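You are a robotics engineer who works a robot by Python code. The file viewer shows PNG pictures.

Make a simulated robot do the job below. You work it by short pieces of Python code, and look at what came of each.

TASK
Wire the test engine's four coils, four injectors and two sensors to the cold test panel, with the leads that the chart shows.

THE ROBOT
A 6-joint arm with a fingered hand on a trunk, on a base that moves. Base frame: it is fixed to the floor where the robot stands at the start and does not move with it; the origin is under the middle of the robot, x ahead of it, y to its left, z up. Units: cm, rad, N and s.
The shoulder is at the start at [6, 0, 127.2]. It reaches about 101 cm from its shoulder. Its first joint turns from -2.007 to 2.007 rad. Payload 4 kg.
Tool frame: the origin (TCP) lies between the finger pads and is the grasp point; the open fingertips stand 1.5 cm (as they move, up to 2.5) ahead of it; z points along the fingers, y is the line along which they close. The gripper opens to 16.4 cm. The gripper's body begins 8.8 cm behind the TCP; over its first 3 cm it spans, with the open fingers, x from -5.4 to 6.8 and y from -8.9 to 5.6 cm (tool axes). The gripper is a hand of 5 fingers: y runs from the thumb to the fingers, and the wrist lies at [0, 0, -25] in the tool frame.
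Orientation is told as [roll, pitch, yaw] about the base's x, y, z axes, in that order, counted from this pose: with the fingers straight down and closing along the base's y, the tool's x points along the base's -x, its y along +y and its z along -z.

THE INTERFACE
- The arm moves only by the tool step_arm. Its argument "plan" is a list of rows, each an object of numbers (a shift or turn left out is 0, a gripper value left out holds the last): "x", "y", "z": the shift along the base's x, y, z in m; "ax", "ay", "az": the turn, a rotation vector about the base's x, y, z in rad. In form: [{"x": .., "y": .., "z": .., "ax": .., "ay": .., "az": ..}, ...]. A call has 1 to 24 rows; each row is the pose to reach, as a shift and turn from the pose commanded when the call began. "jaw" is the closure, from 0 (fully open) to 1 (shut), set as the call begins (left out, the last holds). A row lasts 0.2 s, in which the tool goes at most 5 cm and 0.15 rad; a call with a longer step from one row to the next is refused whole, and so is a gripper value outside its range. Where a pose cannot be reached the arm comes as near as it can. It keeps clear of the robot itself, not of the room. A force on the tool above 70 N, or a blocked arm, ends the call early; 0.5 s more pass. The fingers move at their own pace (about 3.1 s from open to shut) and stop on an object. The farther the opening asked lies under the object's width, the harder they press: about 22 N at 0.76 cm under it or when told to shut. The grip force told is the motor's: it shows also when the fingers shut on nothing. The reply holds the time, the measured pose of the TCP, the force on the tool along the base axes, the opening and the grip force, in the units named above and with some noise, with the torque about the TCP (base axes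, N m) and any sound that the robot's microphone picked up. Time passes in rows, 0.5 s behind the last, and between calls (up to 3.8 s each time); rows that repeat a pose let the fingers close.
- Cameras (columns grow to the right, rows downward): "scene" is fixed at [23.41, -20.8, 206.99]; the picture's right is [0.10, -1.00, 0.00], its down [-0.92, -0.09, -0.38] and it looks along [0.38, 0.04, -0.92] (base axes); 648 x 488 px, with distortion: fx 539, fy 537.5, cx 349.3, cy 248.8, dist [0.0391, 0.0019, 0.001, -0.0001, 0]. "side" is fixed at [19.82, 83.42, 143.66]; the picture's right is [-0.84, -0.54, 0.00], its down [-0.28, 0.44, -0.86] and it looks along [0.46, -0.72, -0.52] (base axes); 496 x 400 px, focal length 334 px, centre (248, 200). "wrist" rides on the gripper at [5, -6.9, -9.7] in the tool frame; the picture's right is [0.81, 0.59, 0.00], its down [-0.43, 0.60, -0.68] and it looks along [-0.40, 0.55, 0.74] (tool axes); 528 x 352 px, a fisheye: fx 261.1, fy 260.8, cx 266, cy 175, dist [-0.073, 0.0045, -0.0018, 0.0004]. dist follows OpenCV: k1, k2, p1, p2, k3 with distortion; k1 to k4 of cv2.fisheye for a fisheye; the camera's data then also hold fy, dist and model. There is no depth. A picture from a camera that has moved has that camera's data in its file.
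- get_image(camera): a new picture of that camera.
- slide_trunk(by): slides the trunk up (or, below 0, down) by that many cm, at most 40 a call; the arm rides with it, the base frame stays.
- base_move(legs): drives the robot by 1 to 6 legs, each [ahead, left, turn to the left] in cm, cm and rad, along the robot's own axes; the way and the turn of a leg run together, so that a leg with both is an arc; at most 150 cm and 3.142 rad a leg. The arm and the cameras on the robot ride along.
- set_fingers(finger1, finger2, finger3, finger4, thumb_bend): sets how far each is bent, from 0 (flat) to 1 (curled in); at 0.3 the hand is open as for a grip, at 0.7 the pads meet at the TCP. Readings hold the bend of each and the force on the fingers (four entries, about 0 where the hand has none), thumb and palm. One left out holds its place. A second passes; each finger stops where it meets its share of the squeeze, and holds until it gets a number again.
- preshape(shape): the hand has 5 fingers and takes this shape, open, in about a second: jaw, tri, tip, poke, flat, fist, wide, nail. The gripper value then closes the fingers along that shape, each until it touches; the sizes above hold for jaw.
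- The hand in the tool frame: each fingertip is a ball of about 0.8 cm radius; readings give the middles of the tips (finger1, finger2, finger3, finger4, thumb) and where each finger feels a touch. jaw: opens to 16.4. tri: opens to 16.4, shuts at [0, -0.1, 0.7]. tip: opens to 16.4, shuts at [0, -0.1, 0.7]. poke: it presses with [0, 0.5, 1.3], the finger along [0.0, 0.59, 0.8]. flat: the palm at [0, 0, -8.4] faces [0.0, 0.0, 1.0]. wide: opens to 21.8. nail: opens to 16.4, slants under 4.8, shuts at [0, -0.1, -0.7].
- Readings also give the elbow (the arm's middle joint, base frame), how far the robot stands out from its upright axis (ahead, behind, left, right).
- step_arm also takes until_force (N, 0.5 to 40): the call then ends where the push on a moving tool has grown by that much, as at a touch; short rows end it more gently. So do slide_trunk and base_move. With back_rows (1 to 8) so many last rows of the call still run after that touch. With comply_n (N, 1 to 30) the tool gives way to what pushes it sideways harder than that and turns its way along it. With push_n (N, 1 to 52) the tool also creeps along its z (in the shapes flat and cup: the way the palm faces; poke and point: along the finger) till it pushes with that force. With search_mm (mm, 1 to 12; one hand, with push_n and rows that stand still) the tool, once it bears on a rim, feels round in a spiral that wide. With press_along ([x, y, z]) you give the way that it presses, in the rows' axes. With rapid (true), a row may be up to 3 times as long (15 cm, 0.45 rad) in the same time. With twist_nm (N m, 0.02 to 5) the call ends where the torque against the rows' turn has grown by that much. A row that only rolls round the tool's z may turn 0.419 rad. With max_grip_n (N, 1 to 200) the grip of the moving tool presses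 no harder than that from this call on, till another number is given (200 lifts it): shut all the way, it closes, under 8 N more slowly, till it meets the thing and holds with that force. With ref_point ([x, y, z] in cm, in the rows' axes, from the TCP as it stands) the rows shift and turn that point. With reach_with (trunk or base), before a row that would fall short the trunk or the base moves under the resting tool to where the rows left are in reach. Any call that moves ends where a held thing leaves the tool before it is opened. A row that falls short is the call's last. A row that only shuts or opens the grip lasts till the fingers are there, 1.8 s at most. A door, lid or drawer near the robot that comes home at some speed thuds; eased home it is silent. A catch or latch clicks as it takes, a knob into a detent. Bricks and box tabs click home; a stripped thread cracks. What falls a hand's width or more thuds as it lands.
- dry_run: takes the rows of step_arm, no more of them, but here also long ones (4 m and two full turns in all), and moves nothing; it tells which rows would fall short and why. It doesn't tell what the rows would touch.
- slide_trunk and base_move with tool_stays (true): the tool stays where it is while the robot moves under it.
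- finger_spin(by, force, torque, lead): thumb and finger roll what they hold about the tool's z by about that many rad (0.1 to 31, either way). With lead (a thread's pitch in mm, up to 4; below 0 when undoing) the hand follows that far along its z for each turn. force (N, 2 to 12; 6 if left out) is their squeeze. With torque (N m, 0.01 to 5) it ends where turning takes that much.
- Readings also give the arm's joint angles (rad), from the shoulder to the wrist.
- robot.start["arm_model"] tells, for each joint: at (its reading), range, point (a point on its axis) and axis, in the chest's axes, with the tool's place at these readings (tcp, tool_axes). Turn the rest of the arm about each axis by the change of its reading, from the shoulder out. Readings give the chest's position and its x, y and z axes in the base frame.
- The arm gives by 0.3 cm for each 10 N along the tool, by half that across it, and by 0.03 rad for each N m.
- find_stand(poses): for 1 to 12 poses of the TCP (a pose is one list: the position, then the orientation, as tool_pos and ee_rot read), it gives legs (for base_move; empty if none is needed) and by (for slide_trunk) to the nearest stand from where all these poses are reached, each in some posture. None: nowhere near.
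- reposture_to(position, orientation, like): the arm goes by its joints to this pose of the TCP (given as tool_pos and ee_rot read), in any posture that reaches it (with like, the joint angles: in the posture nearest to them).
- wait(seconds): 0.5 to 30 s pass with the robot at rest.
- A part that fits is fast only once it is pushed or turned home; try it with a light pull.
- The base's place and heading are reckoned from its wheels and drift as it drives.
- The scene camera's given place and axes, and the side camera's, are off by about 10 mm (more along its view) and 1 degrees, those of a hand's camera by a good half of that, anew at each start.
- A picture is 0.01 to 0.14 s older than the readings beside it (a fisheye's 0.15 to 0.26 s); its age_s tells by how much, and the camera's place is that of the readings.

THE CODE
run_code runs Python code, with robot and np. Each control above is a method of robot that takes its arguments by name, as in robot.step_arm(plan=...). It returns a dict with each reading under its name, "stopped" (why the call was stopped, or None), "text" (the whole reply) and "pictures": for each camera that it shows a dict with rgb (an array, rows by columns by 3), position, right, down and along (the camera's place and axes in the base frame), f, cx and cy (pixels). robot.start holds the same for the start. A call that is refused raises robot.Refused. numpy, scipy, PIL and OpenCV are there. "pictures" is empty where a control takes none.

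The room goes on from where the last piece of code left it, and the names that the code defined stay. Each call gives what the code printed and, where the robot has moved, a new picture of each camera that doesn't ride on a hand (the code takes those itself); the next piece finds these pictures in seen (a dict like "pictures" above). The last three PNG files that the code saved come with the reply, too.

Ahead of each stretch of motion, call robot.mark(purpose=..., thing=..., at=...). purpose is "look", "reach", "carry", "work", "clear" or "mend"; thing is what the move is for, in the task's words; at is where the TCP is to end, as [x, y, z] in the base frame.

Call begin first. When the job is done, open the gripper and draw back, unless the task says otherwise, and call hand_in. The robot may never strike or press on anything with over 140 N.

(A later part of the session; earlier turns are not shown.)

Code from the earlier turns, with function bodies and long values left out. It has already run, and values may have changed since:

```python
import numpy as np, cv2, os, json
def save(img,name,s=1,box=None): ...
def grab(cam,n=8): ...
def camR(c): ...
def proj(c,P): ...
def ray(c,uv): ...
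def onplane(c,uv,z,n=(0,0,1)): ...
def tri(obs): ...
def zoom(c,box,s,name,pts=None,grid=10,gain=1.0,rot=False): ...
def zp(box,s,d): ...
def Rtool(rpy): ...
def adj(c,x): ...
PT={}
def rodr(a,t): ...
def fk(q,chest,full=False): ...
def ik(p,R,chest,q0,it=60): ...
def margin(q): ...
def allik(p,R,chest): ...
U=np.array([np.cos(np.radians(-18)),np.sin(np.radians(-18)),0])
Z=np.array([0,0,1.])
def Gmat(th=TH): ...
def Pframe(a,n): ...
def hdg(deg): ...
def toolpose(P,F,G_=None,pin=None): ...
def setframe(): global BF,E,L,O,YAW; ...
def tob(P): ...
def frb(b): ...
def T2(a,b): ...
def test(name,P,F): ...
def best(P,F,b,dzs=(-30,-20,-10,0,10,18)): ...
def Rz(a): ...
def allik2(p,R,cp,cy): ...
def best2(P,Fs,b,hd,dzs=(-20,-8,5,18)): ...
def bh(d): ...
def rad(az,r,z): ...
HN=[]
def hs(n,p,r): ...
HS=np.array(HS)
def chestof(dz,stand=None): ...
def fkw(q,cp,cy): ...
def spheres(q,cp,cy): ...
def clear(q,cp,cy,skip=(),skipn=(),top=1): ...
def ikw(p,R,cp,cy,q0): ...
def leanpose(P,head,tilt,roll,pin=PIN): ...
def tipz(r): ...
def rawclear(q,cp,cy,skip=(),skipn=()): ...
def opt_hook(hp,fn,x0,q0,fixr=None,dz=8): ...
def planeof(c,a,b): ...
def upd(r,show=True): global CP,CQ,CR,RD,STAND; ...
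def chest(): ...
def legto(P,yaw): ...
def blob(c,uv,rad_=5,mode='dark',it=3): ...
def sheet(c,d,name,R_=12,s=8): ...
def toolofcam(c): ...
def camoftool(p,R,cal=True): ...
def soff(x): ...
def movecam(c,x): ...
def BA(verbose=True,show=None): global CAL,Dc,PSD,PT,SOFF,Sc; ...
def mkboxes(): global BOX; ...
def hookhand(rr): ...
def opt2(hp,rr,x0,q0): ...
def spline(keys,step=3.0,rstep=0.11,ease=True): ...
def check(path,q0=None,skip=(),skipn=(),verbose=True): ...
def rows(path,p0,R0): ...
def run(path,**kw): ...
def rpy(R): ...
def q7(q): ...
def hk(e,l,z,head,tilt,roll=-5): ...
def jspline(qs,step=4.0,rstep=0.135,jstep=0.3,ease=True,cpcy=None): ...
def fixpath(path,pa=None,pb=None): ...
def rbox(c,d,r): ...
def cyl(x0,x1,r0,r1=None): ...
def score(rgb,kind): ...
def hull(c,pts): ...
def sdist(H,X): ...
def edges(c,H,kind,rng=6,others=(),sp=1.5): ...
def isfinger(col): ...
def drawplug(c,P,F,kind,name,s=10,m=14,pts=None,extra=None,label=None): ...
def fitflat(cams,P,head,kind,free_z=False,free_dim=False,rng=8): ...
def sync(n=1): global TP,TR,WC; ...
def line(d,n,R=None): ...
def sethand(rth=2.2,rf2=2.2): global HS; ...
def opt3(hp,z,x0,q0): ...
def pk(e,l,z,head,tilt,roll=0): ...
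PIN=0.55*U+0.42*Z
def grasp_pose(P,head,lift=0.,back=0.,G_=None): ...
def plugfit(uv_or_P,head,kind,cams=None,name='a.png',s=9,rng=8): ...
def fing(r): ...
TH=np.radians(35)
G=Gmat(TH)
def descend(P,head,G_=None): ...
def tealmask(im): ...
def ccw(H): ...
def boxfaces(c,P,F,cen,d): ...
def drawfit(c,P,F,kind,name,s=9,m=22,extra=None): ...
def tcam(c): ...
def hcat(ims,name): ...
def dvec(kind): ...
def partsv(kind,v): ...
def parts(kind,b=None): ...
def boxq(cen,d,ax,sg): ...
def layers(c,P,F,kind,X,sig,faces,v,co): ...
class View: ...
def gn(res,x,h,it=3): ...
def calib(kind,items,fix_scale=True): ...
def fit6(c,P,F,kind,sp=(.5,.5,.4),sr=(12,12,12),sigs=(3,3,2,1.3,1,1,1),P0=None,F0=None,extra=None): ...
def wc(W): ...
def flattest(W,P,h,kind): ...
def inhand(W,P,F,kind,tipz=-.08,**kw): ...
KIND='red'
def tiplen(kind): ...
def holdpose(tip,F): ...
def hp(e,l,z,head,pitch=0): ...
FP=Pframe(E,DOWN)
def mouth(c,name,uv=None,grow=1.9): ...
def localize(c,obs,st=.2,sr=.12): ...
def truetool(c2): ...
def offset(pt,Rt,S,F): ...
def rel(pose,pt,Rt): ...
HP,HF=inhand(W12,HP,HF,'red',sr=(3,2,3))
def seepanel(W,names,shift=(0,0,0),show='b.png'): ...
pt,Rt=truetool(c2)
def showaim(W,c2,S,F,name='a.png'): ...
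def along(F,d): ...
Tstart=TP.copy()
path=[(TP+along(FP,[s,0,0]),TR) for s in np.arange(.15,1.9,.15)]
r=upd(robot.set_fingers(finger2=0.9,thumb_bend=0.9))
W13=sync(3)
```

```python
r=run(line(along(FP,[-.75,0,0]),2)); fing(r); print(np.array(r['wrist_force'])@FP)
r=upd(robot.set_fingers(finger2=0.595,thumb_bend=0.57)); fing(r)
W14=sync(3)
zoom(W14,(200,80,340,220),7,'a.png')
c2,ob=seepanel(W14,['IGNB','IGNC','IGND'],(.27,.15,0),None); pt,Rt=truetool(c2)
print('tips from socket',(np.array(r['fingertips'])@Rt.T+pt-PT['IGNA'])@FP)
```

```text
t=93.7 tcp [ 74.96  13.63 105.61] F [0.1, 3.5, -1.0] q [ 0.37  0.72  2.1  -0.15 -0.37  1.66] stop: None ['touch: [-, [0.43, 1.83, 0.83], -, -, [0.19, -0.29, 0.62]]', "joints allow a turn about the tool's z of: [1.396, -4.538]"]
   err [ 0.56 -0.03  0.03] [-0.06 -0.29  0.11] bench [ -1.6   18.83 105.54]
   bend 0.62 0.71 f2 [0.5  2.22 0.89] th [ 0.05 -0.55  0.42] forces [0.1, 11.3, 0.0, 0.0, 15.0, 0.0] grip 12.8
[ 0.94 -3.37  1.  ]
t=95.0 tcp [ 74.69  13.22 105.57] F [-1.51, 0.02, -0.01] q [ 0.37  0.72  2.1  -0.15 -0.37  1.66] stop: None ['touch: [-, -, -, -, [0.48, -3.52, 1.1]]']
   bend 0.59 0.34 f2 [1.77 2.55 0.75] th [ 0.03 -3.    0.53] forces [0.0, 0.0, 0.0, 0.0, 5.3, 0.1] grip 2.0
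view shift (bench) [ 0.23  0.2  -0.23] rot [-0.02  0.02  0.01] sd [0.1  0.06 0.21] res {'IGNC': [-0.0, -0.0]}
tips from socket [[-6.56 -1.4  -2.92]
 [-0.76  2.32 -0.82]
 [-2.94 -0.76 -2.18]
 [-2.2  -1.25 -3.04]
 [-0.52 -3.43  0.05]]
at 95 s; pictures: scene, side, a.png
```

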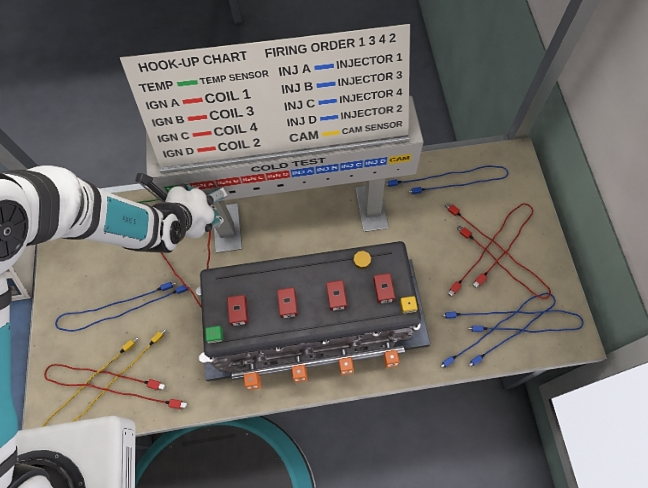

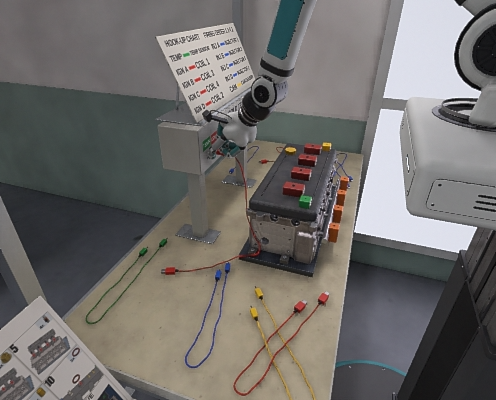

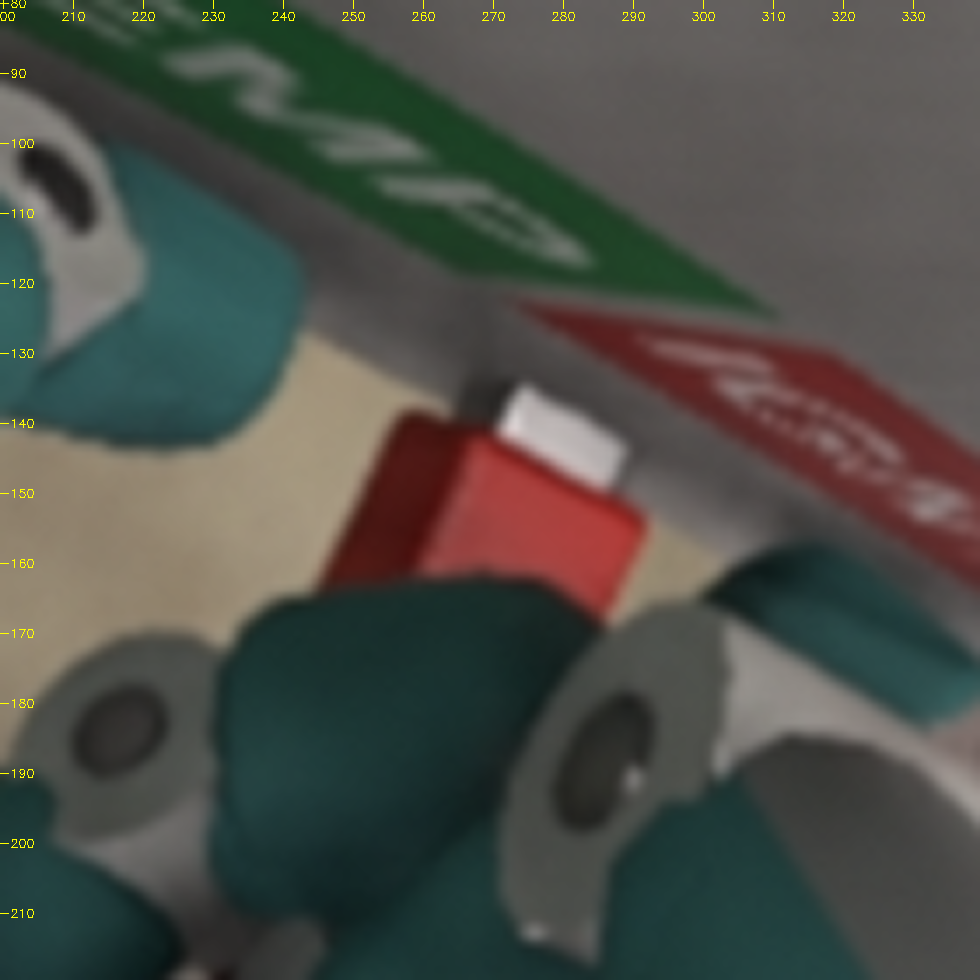

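```python
PINP=0.35*U+0.45*Z
def pushpose(S,F,dist,up=.15,th=45):
    return toolpose(S-F[:,0]*dist-F[:,2]*up,F,Gmat(np.radians(th)),PINP)
pt=TP+np.array([.26,.17,0])@BF; Rt=TR
g=rel(pushpose(PT['IGNA'],FP,4.15),pt,Rt); path=spline([(TP,TR),(TP-1.2*E,TR),g],.9,.06); check(path)
r=run(path); fing(r)
W15=sync(3); c2,ob=seepanel(W15,['TEMP','IGNB','IGNC','IGND'],(.27,.15,0),'b.png'); pt,Rt=truetool(c2)
print('tips from socket',(np.array(r['fingertips'])[[1,4]]@Rt.T+pt-PT['IGNA'])@FP, (pt+Rt@PINP-PT['IGNA'])@FP)
c2['rgb']=W15['rgb']; c2['f32']=W15['f32']
drawfit(c2,PT['IGNA']-E*(.4+1.32),FP,'red','a.png',9,25)
```

```text
rows 7 margin 0.40 dq 0.15 q end [ 0.55  0.75  2.16 -0.72 -0.59  2.11] min clear [(0.9, 'panel', 'f2tip', 0), (1.8, 'panel', 'f2tip', 1)] end (3.3, 'panel', 'f2tip', 6)
t=96.9 tcp [ 72.09  12.07 105.15] F [0.7, -0.8, 0.1] q [ 0.54  0.75  2.16 -0.7  -0.6   2.09] stop: None ["joints allow a turn about the tool's z of: [0.873, -5.061]"]
   err [ 0.07  0.25 -0.09] [-0.01 -0.08 -0.39] bench [ -4.85  18.12 105.12]
   bend 0.59 0.37 f2 [1.71 2.55 0.58] th [ 0.04 -2.79 -0.38] forces [0.1, 0.0, 0.0, 0.1, 0.1, 0.1] grip 0.0
view shift (bench) [ 0.27  0.26 -0.  ] rot [-0.06 -0.02  0.2 ] sd [0.04 0.04 0.04] res {'TEMP': [-0.1, 0.1], 'IGNB': [0.1, 0.1], 'IGNC': [0.0, -0.1], 'IGND': [0.0, -0.2]}
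tips from socket [[-3.57  2.63 -0.32]
 [-4.19 -2.96 -1.03]] [-4.   -0.32 -0.06]
at 97 s; pictures: scene, side, b.png, a.png
```

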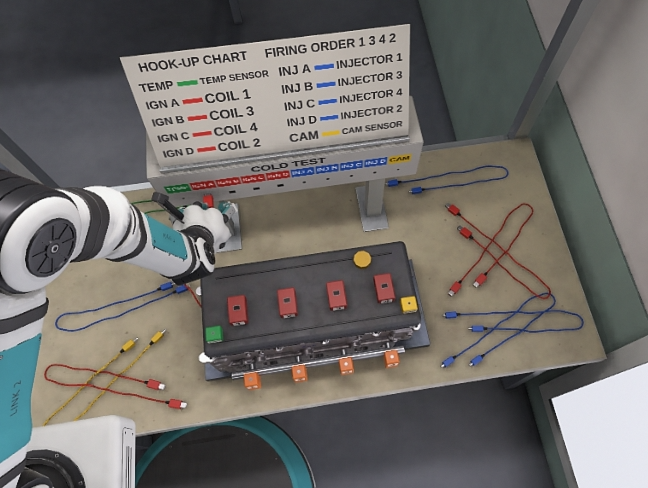

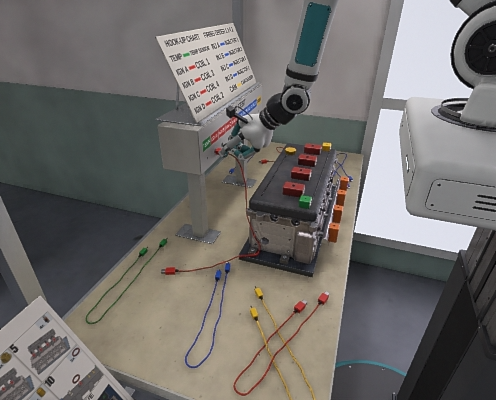

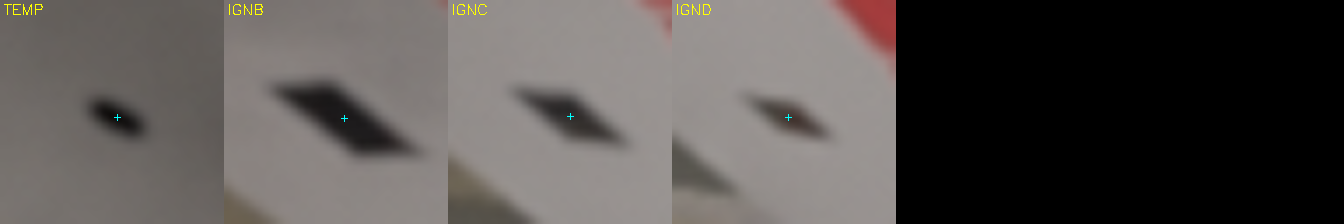

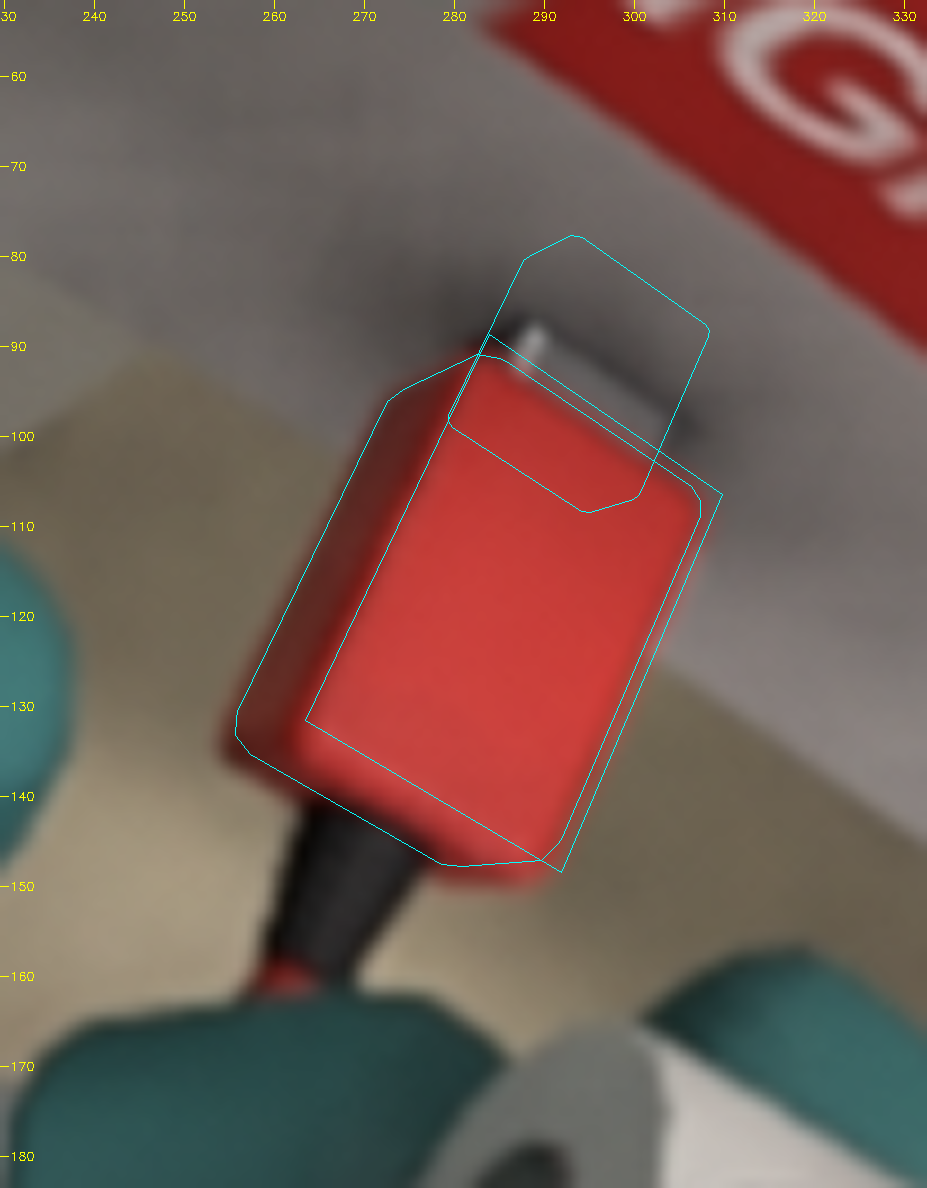

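```python
r=upd(robot.set_fingers(thumb_bend=0.51)); fing(r)
r=run(line(along(FP,[-.15,.32,-.1]),1)); fing(r)
r=upd(robot.set_fingers(finger2=0.69,thumb_bend=0.70)); fing(r)
W16=sync(3); c2,ob=seepanel(W16,['TEMP','IGNB','IGNC','IGND'],(.27,.25,0),None); pt,Rt=truetool(c2)
print('tips from socket',(np.array(r['fingertips'])[[1,4]]@Rt.T+pt-PT['IGNA'])@FP)
zoom(W16,(200,70,340,200),7,'a.png')
```

```text
t=97.9 tcp [ 72.1   12.06 105.16] F [0.11, -0.03, -0.1] q [ 0.54  0.75  2.16 -0.7  -0.6   2.09] stop: None 
   bend 0.59 0.38 f2 [1.71 2.55 0.58] th [ 0.02 -3.59 -0.73] forces [0.0, 0.0, 0.1, 0.0, 0.1, 0.0] grip 0.1
t=98.6 tcp [ 72.1   11.66 105.41] F [0.4, -0.7, -0.6] q [ 0.55  0.74  2.16 -0.71 -0.59  2.1 ] stop: None ["joints allow a turn about the tool's z of: [0.873, -5.061]"]
   err [0.33 0.01 0.2 ] [ 0.03 -0.1  -0.03] bench [ -4.68  17.73 105.43]
   bend 0.59 0.39 f2 [1.71 2.55 0.58] th [-0.05 -3.38 -1.05] forces [0.0, 0.1, 0.0, 0.0, 0.0, 0.1] grip 0.1
t=99.9 tcp [ 72.09  11.68 105.4 ] F [-0.35, -0.13, 0.01] q [ 0.55  0.74  2.16 -0.71 -0.59  2.1 ] stop: None ['touch: [-, -, -, -, [0.4, -0.5, 0.91]]']
   bend 0.68 0.7 f2 [0.7  0.93 0.75] th [ 0.   -0.88  0.02] forces [0.0, 0.0, 0.0, 0.0, 1.7, 0.0] grip 0.8
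view shift (bench) [ 0.19  0.15 -0.03] rot [-0.05  0.02  0.05] sd [0.04 0.04 0.04] res {'TEMP': [-0.1, -0.0], 'IGNB': [0.2, 0.2], 'IGNC': [-0.0, -0.0], 'IGND': [-0.1, -0.2]}
tips from socket [[-3.83  1.13  0.  ]
 [-4.41 -0.81 -0.44]]
at 100 s; pictures: scene, side, a.png
```

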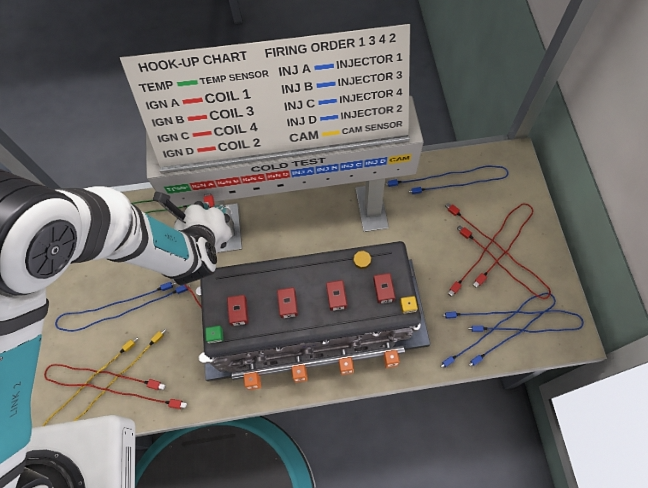

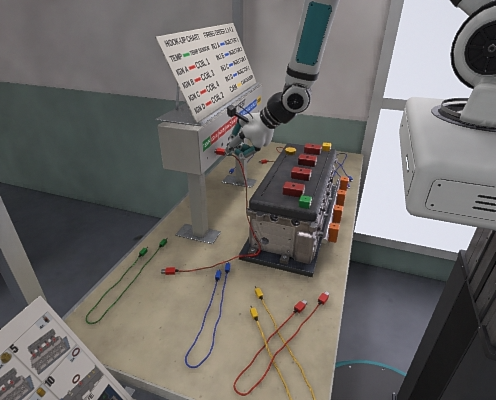

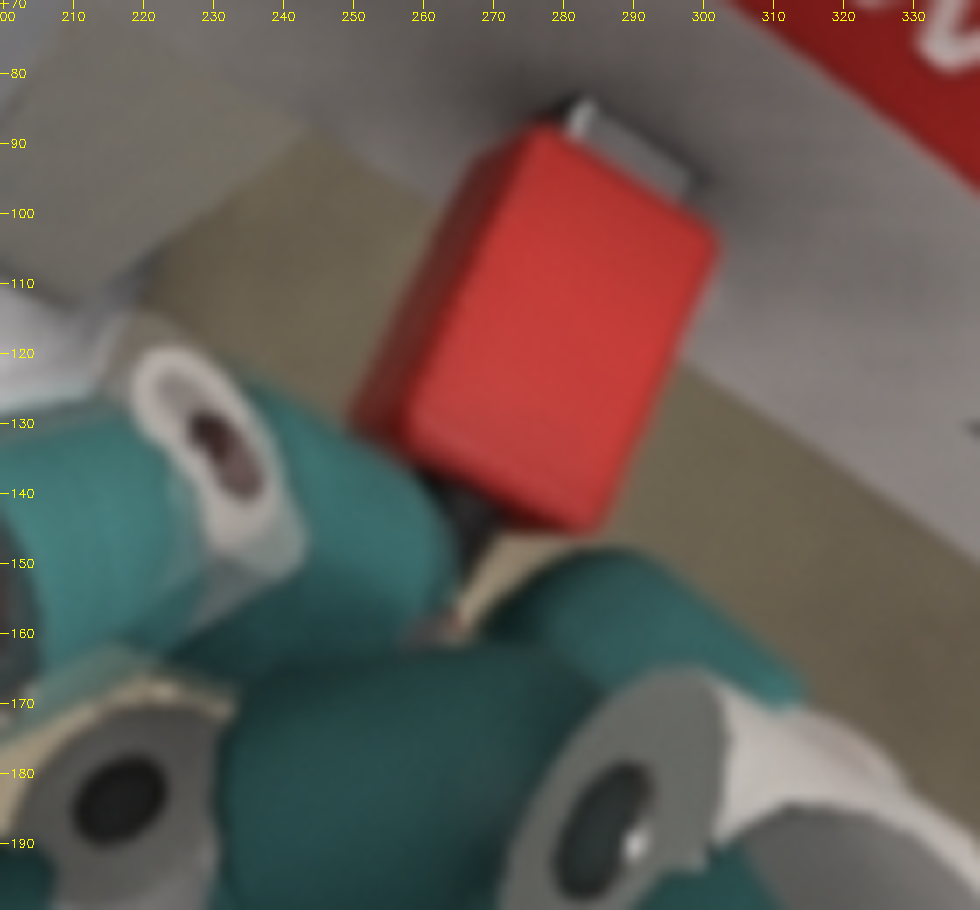

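```python
ims=[grab('wrist',1) for i in range(3)]
print([i['age_s'] for i in ims],[float(np.abs(cv2.GaussianBlur(i['f32']-ims[-1]['f32'],(0,0),2)).max()) for i in ims])
hcat([zoom(ims[0],(150,70,340,200),5,None),zoom(ims[-1],(150,70,340,200),5,None)],'a.png')
```

```text
[0.181, 0.181, 0.181] [20.47243881225586, 3.386465549468994, 0.0]
at 100 s; pictures: a.png
```

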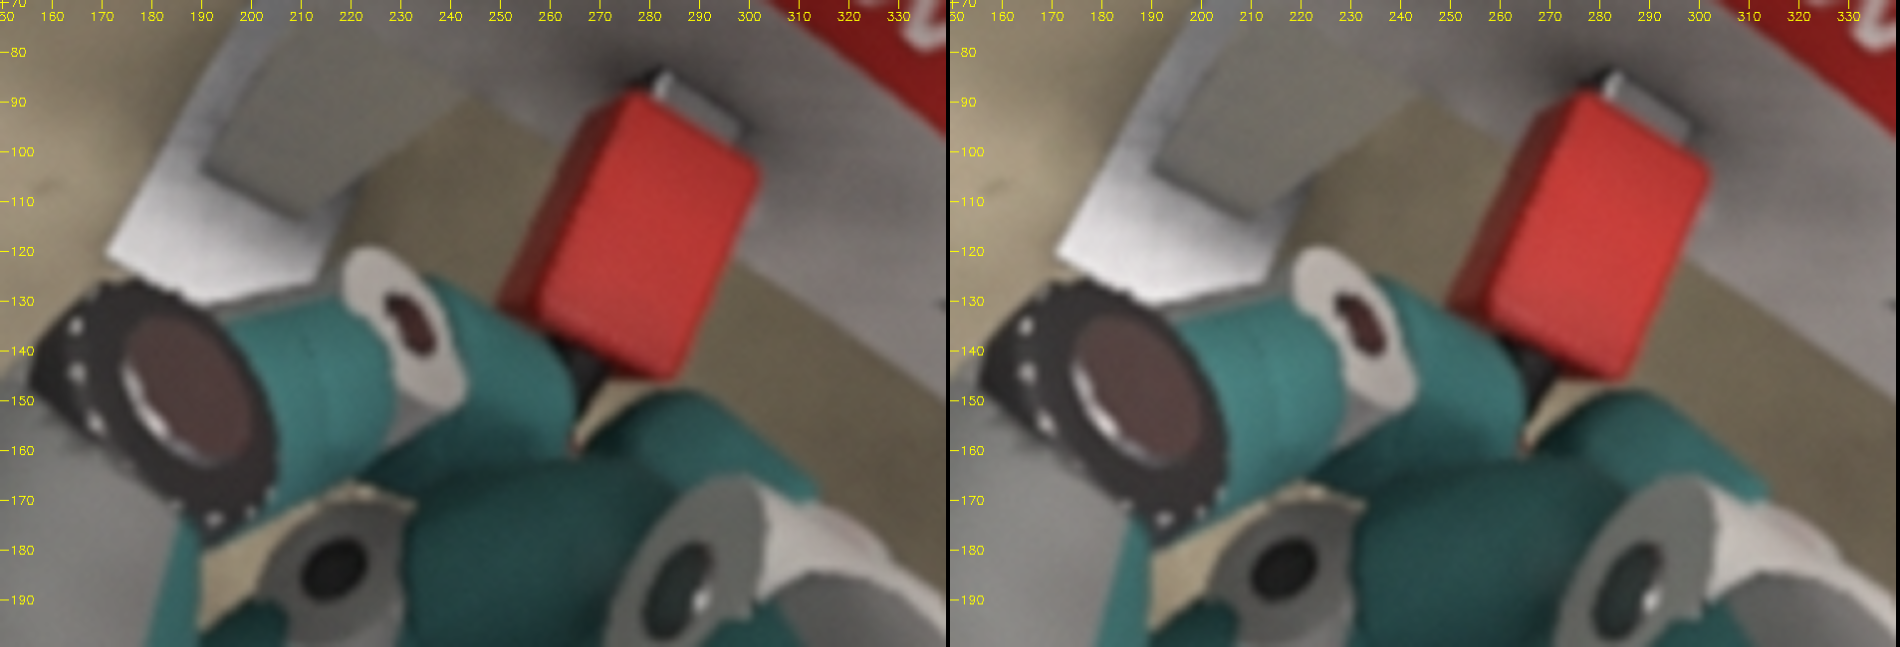

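```python
def grab(cam,n=8):
    ims=[];p=None
    for i in range(n+(1 if n>1 else 0)):
        p=robot.get_image(camera=cam)['pictures'][cam]; ims.append(p['rgb'].astype(np.float32))
    if n>1: ims=ims[1:]
    q=dict(p); q['f32']=np.mean(ims,0); q['rgb']=np.clip(q['f32']+.5,0,255).astype(np.uint8); return q
sync(); Tstart=TP.copy()
path=[(TP+along(FP,[s,-.05*min(s,1),.1*min(s,1)]),TR) for s in np.arange(.2,2.3,.2)]
r=run(path,until_force=22); fing(r); print('moved',(TP-Tstart)@FP,'force',np.array(r['wrist_force'])@FP)
W17=sync(2); zoom(W17,(200,70,340,200),7,'a.png')
```

```text
t=100.8 tcp [ 71.85  11.55 105.2 ] F [-2.5, -2.0, 2.4] q [ 0.55  0.74  2.16 -0.71 -0.59  2.1 ] stop: stopped in row 2: the held thing left the tool; the commanded pose is now the measured one ['touch: [-, -, -, -, [0.33, -0.27, 0.53]]', "joints allow a turn about the tool's z of: [0.873, -5.061]", 'stopped in row 2: the held thing left the tool; the commanded pose is now the measured one']
   err [-2.13 -0.86  0.08] [-0.03  0.03 -0.01] bench [ -4.9   17.62 105.26]
   bend 0.68 0.71 f2 [0.69 1.01 0.79] th [-0.01 -0.12 -0.01] forces [0.0, 0.1, 0.0, 0.1, 3.8, 0.1] grip 1.6
moved [-0.07  0.27  0.02] force [-2.91  1.34 -2.4 ]
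at 101 s; pictures: scene, side, a.png
```

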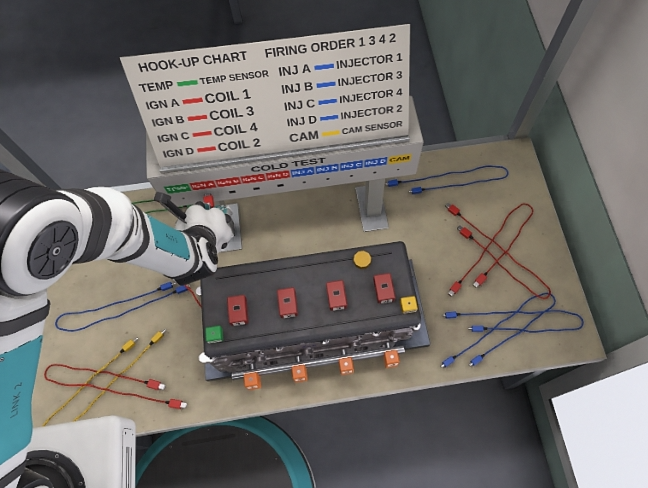

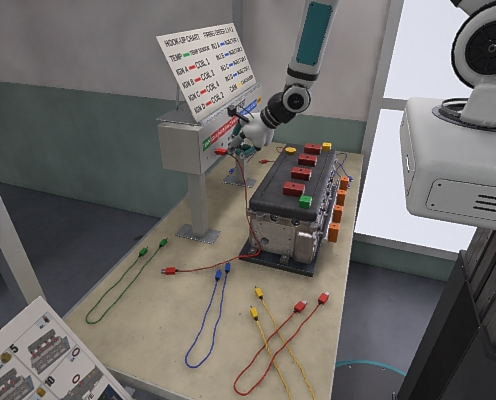

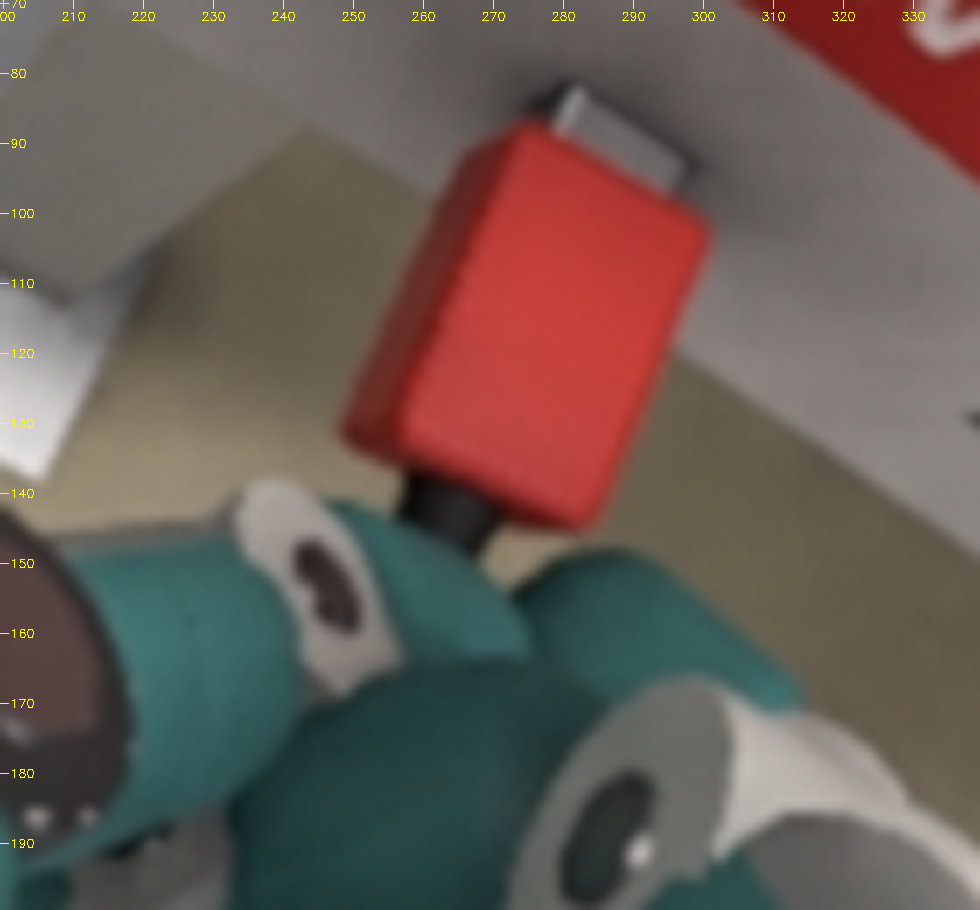

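```python
robot.mark(purpose='work',thing='red plug into IGN A',at=(PT['IGNA']-3.5*E).round(1).tolist())
r=upd(robot.set_fingers(finger2=0.62,thumb_bend=0.58)); fing(r)
r=run(line(along(FP,[.35,-.3,.1]),1)); fing(r)
W18=sync(2); c2,ob=seepanel(W18,['TEMP','IGNB','IGNC','IGND'],(.27,.25,0),None); pt,Rt=truetool(c2)
print('tips from socket',(np.array(r['fingertips'])[[1,4]]@Rt.T+pt-PT['IGNA'])@FP,(pt+Rt@PIN-PT['IGNA'])@FP)
zoom(W18,(100,60,350,210),6,'a.png')
```

```text
t=102.1 tcp [ 71.9   11.65 105.33] F [-1.34, -1.28, 0.89] q [ 0.55  0.74  2.16 -0.71 -0.59  2.1 ] stop: None 
   bend 0.62 0.36 f2 [1.43 2.   0.68] th [-0.04 -2.89  0.12] forces [0.1, 0.0, 0.0, 0.1, 0.1, 0.0] grip 0.2
t=102.8 tcp [ 72.23  12.08 105.11] F [0.0, 0.5, -0.6] q [ 0.54  0.75  2.16 -0.7  -0.59  2.1 ] stop: None ["joints allow a turn about the tool's z of: [0.873, -5.061]"]
   err [-0.06  0.05  0.07] [ 0.06 -0.08 -0.09] bench [ -4.59  17.98 105.23]
   bend 0.62 0.59 f2 [1.43 2.   0.68] th [ 0.02 -2.64 -0.29] forces [0.0, 0.0, 0.1, 0.1, 0.1, 0.0] grip 0.1
view shift (bench) [ 0.19  0.35 -0.08] rot [-0.05 -0.01  0.14] sd [0.04 0.04 0.04] res {'TEMP': [-0.1, 0.0], 'IGNB': [0.1, 0.1], 'IGNC': [-0.1, -0.1], 'IGND': [0.1, -0.2]}
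tips from socket [[-3.4   2.08 -0.21]
 [-4.   -2.77 -0.96]] [-3.71 -0.27 -0.26]
at 103 s; pictures: scene, side, a.png
```

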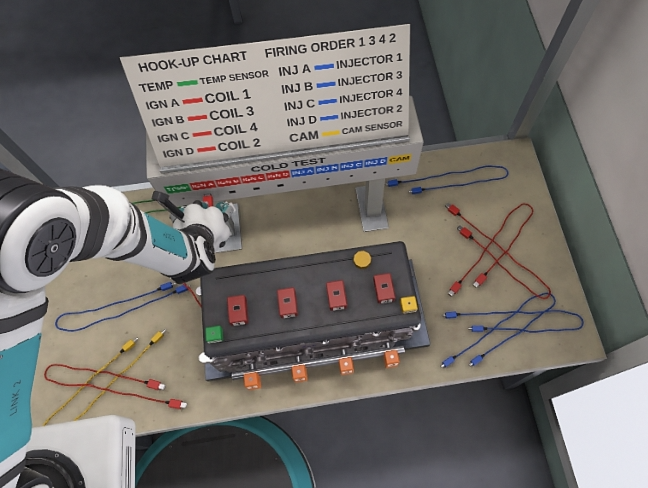

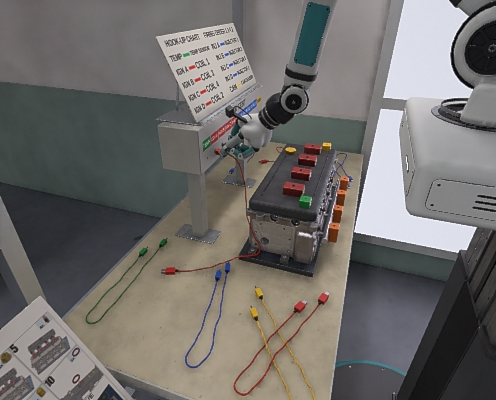

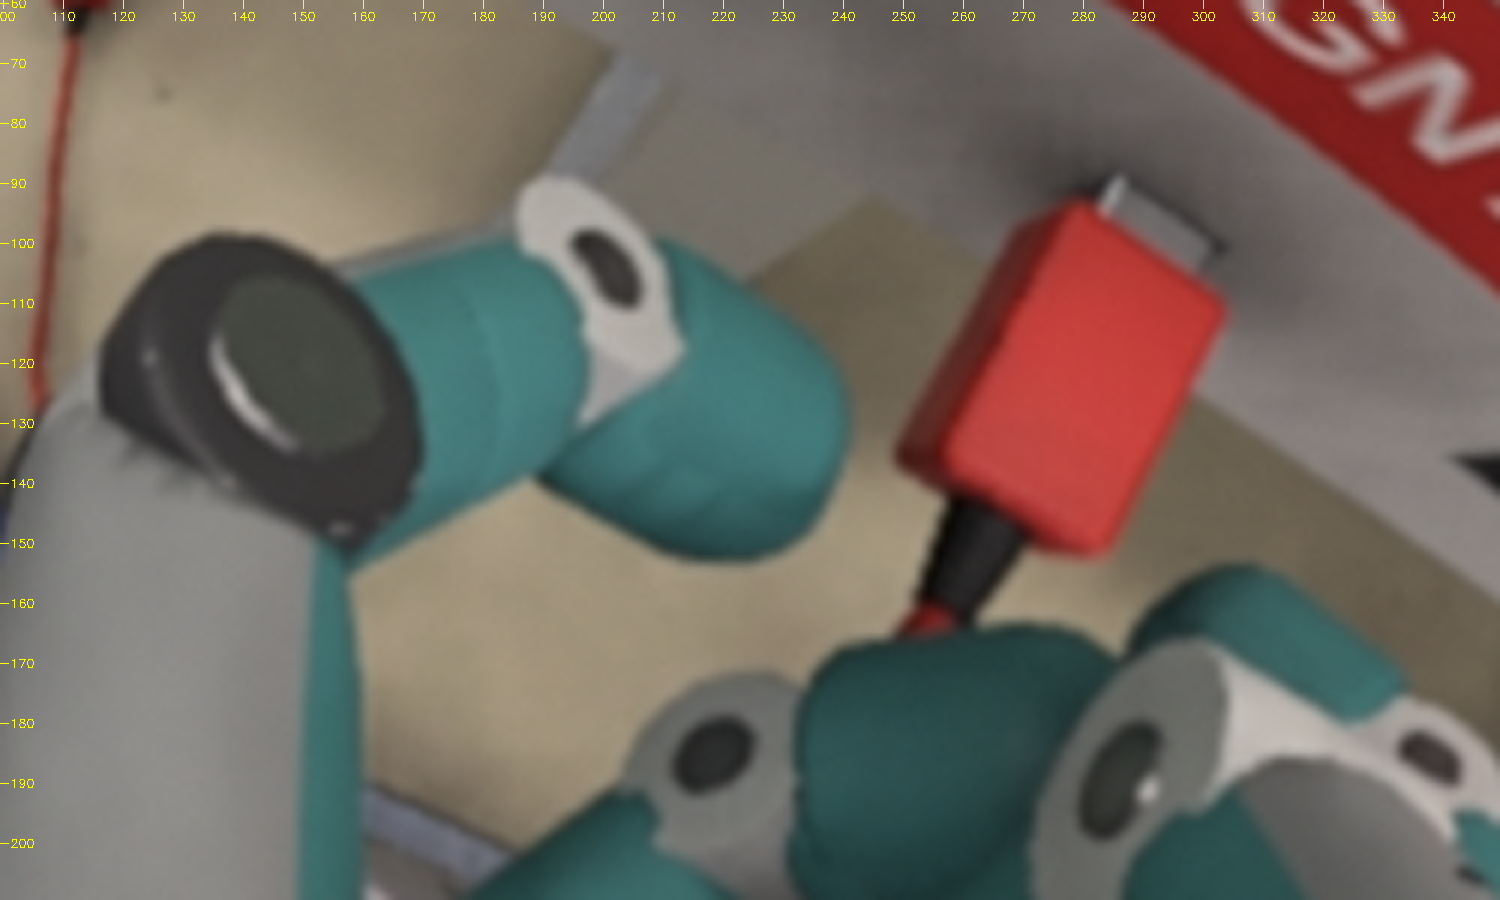

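```python
robot.mark(purpose='mend',thing='red plug into IGN A',at=(PT['IGNA']-3.5*E).round(1).tolist())
U_old,G_old=U.copy(),G.copy()
g1=toolpose(PT['IGNA']-6.5*E+[0,0,4.0],FP,Gmat(np.radians(36)),PIN)
path=spline([(TP,TR),(TP-.8*E+[0,0,1.6],TR),g1],1.8); check(path)
r=run(path)
def allf(r): print('   bend',r['bend'],'tips',r['fingertips'],r['finger forces'])
r=upd(robot.set_fingers(finger1=0.58,finger2=0.52,finger3=0.52,finger4=0.58,thumb_bend=0.52)); allf(r)
U=np.array([0,-1.,0]); V=np.array([1.,0,0]); G=Gmat(TH); PIN=0.55*U+0.65*Z
sync()
g2=toolpose(PT['IGNA']-6.5*E+[0,0,4.0],FP,Gmat(np.radians(29)),PIN)
path=spline([(TP,TR),g2],2,.13); m=check(path)
if m[0]>.05:
    r=run(path); allf(r)
zoom(WC,(0,0,528,352),2.5,'c.png',grid=20)
```

```text
rows 4 margin 0.36 dq 0.17 q end [ 0.53  0.58  2.2  -1.03 -0.36  2.43] min clear [(3.3, 'panel', 'f2tip', 0), (4.2, 'panel', 'f2tip', 1)] end (5.6, 'panel', 'f2tip', 3)
t=104.1 tcp [ 70.02  11.62 109.11] F [-0.3, 0.4, -0.1] q [ 0.53  0.57  2.2  -1.03 -0.36  2.44] stop: None ["joints allow a turn about the tool's z of: [0.524, -5.411]"]
   err [ 0.38 -0.05  0.  ] [-0.01 -0.01  0.16] bench [ -6.83  17.93 109.01]
t=105.4 tcp [ 70.01  11.59 109.1 ] F [0.07, -0.03, 0.07] q [ 0.53  0.58  2.2  -1.03 -0.36  2.44] stop: None 
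   bend [0.82, 0.52, 0.59, 0.66, 0.52] tips [[-0.44, 0.26, -1.58], [2.55, 3.6, 0.65], [-2.02, 2.65, 0.2], [-1.87, -0.61, 0.33], [0.02, -3.86, 0.45]] [0.0, 0.1, 0.0, 0.0, 0.0, 0.1]
rows 11 margin -1.21 dq 0.21 q end [ 0.5   0.56  2.14 -1.53 -0.24  4.22] min clear [(4.2, 'panel', 'thpip', 9), (4.2, 'panel', 'thpip', 10)] end (4.2, 'panel', 'thpip', 10)
at 105 s; pictures: scene, side, c.png
```

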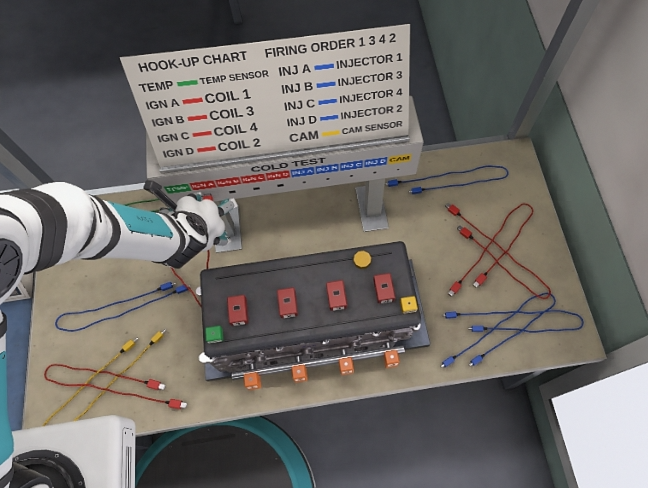

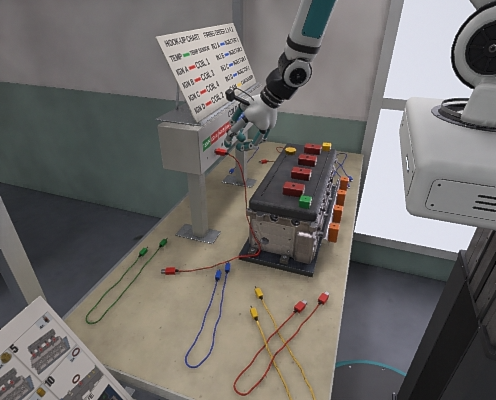

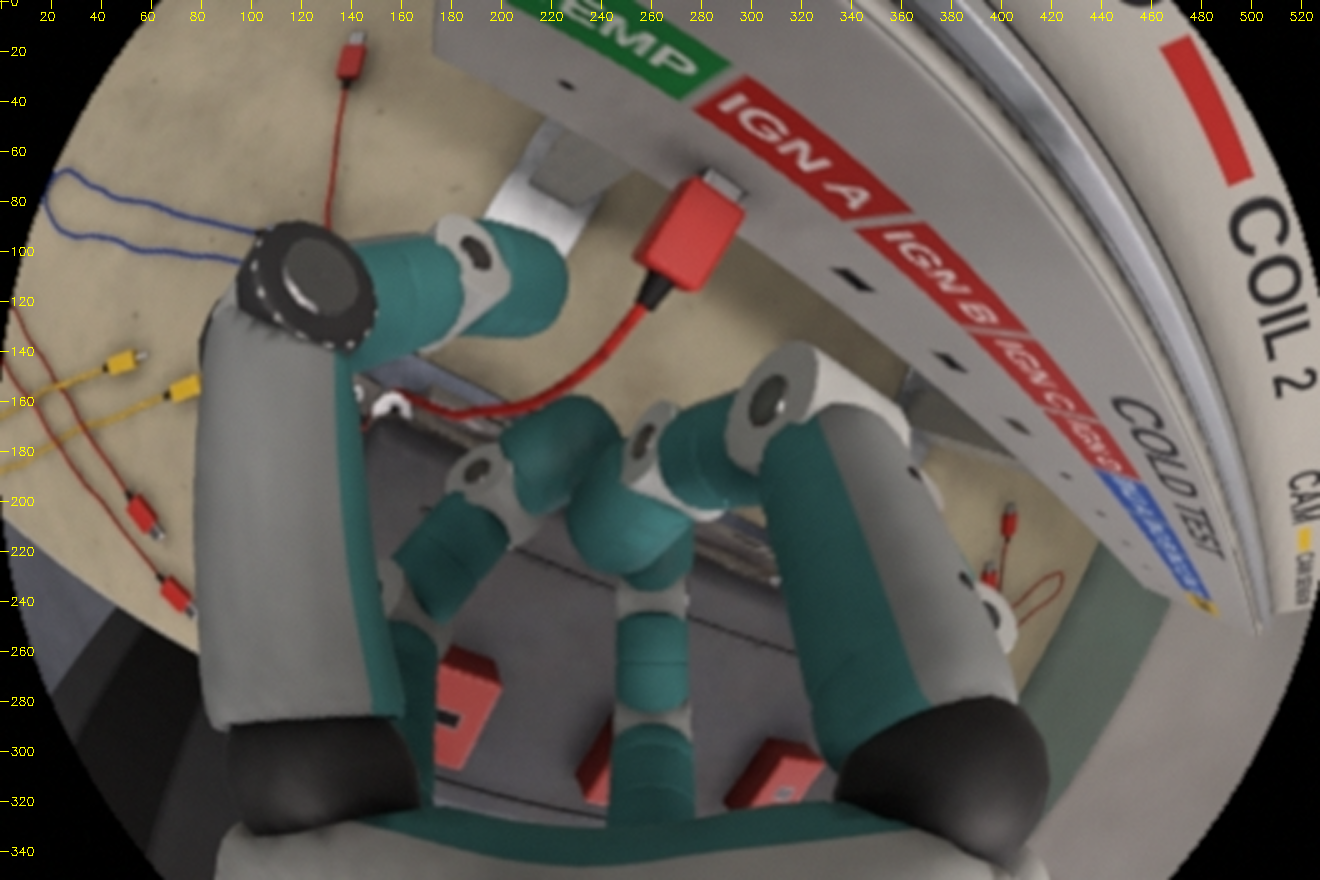

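```python
def buildhand(r1=2.4,r4=2.4):
    global HS,HN
    HS=[];HN=[]
    def hs(n,p,r): HS.append(list(p)+[r]); HN.append(n)
    tab=dict(tip=((2.2,.65),(9,.7),.8),dip=((3.2,-1.4),(8.5,-1.5),.95),pip=((4.3,-4.2),(7.3,-4.7),1.1),pp=((4.4,-6.7),(5.9,-7),1.))
    for n,az,r in (('f1',-18,r1),('f4',198,r4)):
        f=(r-2.2)/6.8
        for s,(a,b,q) in tab.items(): hs(n+s,rad(az,a[0]+f*(b[0]-a[0]),a[1]+f*(b[1]-a[1])),q)
    for n,az in (('f2',54),('f3',126)):
        hs(n+'tip',rad(az,-.7,-2.1),.8); hs(n+'dip',rad(az,1.5,-2.05),.85); hs(n+'pip',rad(az,4.2,-3.95),1.05); hs(n+'pp',rad(az,4.3,-6.7),1.)
    hs('thpip',rad(-90,2.6,-4.2),1.2)
    for az in (-90,-18,54,126,198): hs('kn',rad(az,4.3,-9.4),1.35); hs('lobe',rad(az,3.2,-11),2.)
    hs('palm',[0,0,-13],4.); hs('flange',[0,0,-16.5],3.7); hs('hous',[0,0,-20],4.5); hs('cam',[5.6,-7.7,-10.7],1.7); hs('cam',[4.9,-6.8,-9.6],1.0)
    HS=np.array(HS)
buildhand(3.2,3.2)
cp,cy=chest()
for th in (30,35,40,45):
    p,R=toolpose(PT['IGNA']-3.5*E,FP,Gmat(np.radians(th)),PIN); print(th,ikw(p,R,cp,cy,[.5,.7,2.1,-.8,-.5,-2.8])[0])
ang=-(2*np.pi-np.radians(72)); n=13
path=[(TP,TR@Rz(ang*(i+1)/n)) for i in range(n)]; m=check(path)
if m[1][0]>2 and m[0]>.05:
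    r=upd(robot.set_fingers(thumb_bend=1.0)); allf(r)
    r=run(path[:7]); allf(r)
    r=upd(robot.set_fingers(finger2=1.0,finger3=1.0)); allf(r); sync()
    r=run([(TP,TR@Rz(ang*(i+1)/n)) for i in range(6)]); allf(r)
zoom(WC,(0,0,528,352),2.5,'c.png',grid=20)
```

```text
30 [ 0.47  0.7   2.04 -1.27 -0.24 -2.3 ]
35 [ 0.49  0.71  2.08 -0.96 -0.34 -2.64]
40 [ 0.51  0.73  2.12 -0.8  -0.46 -2.81]
45 [ 0.53  0.76  2.14 -0.71 -0.59 -2.92]
rows 13 margin 0.38 dq 0.39 q end [ 0.53  0.58  2.19 -1.04 -0.36 -2.58] min clear [(3.1, 'panel', 'f4tip', 9), (3.2, 'panel', 'f4tip', 8)] end (4.9, 'panel', 'f1tip', 12)
t=106.7 tcp [ 70.01  11.59 109.1 ] F [-0.28, 0.08, 0.14] q [ 0.53  0.58  2.2  -1.03 -0.36  2.44] stop: None 
   bend [0.58, 0.52, 0.52, 0.57, 0.83] tips [[3.16, -1.08, 0.65], [2.55, 3.6, 0.65], [-2.64, 3.57, 0.51], [-3.3, -1.09, 0.59], [-0.01, 1.01, -1.42]] [0.0, 0.0, 0.0, 0.0, 0.1, 0.0]
t=108.6 tcp [ 69.87  11.49 109.1 ] F [-0.1, 0.1, -0.2] q [ 0.53  0.57  2.2  -1.03 -0.36 -0.27] stop: None ["joints allow a turn about the tool's z of: [3.316, -2.793]"]
   err [-0.33  0.07  0.01] [-0.15 -0.09  0.24] bench [ -7.17  18.06 109.01]
   bend [0.57, 0.52, 0.52, 0.57, 1.0] tips [[3.16, -1.08, 0.65], [2.55, 3.6, 0.65], [-2.64, 3.57, 0.51], [-3.3, -1.09, 0.59], [0.04, 2.79, -3.97]] [0.1, 0.1, 0.0, 0.0, 0.0, 0.0]
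t=109.9 tcp [ 69.87  11.47 109.09] F [0.03, -0.14, 0.15] q [ 0.53  0.57  2.2  -1.03 -0.36 -0.27] stop: None 
   bend [0.57, 0.73, 0.73, 0.57, 0.99] tips [[3.16, -1.08, 0.65], [0.62, 0.86, -0.52], [-0.72, 0.79, -0.59], [-3.3, -1.09, 0.59], [0.04, 2.79, -3.97]] [0.1, 0.0, 0.0, 0.1, 0.1, 0.0]
t=111.6 tcp [ 69.82  11.56 108.96] F [0.0, -0.7, 0.1] q [ 0.53  0.57  2.2  -1.04 -0.36 -2.59] stop: None ["joints allow a turn about the tool's z of: [5.585, -0.349]"]
   err [0.03 0.14 0.08] [0.01 0.11 0.32] bench [ -7.15  18.12 109.  ]
   bend [0.57, 0.83, 0.82, 0.57, 1.0] tips [[3.16, -1.08, 0.65], [0.48, -0.56, -2.11], [-0.64, -0.5, -2.03], [-3.3, -1.09, 0.59], [-0.01, 2.74, -4.11]] [0.0, 0.1, 0.0, 0.0, 0.0, 0.0]
at 112 s; pictures: scene, side, c.png
```

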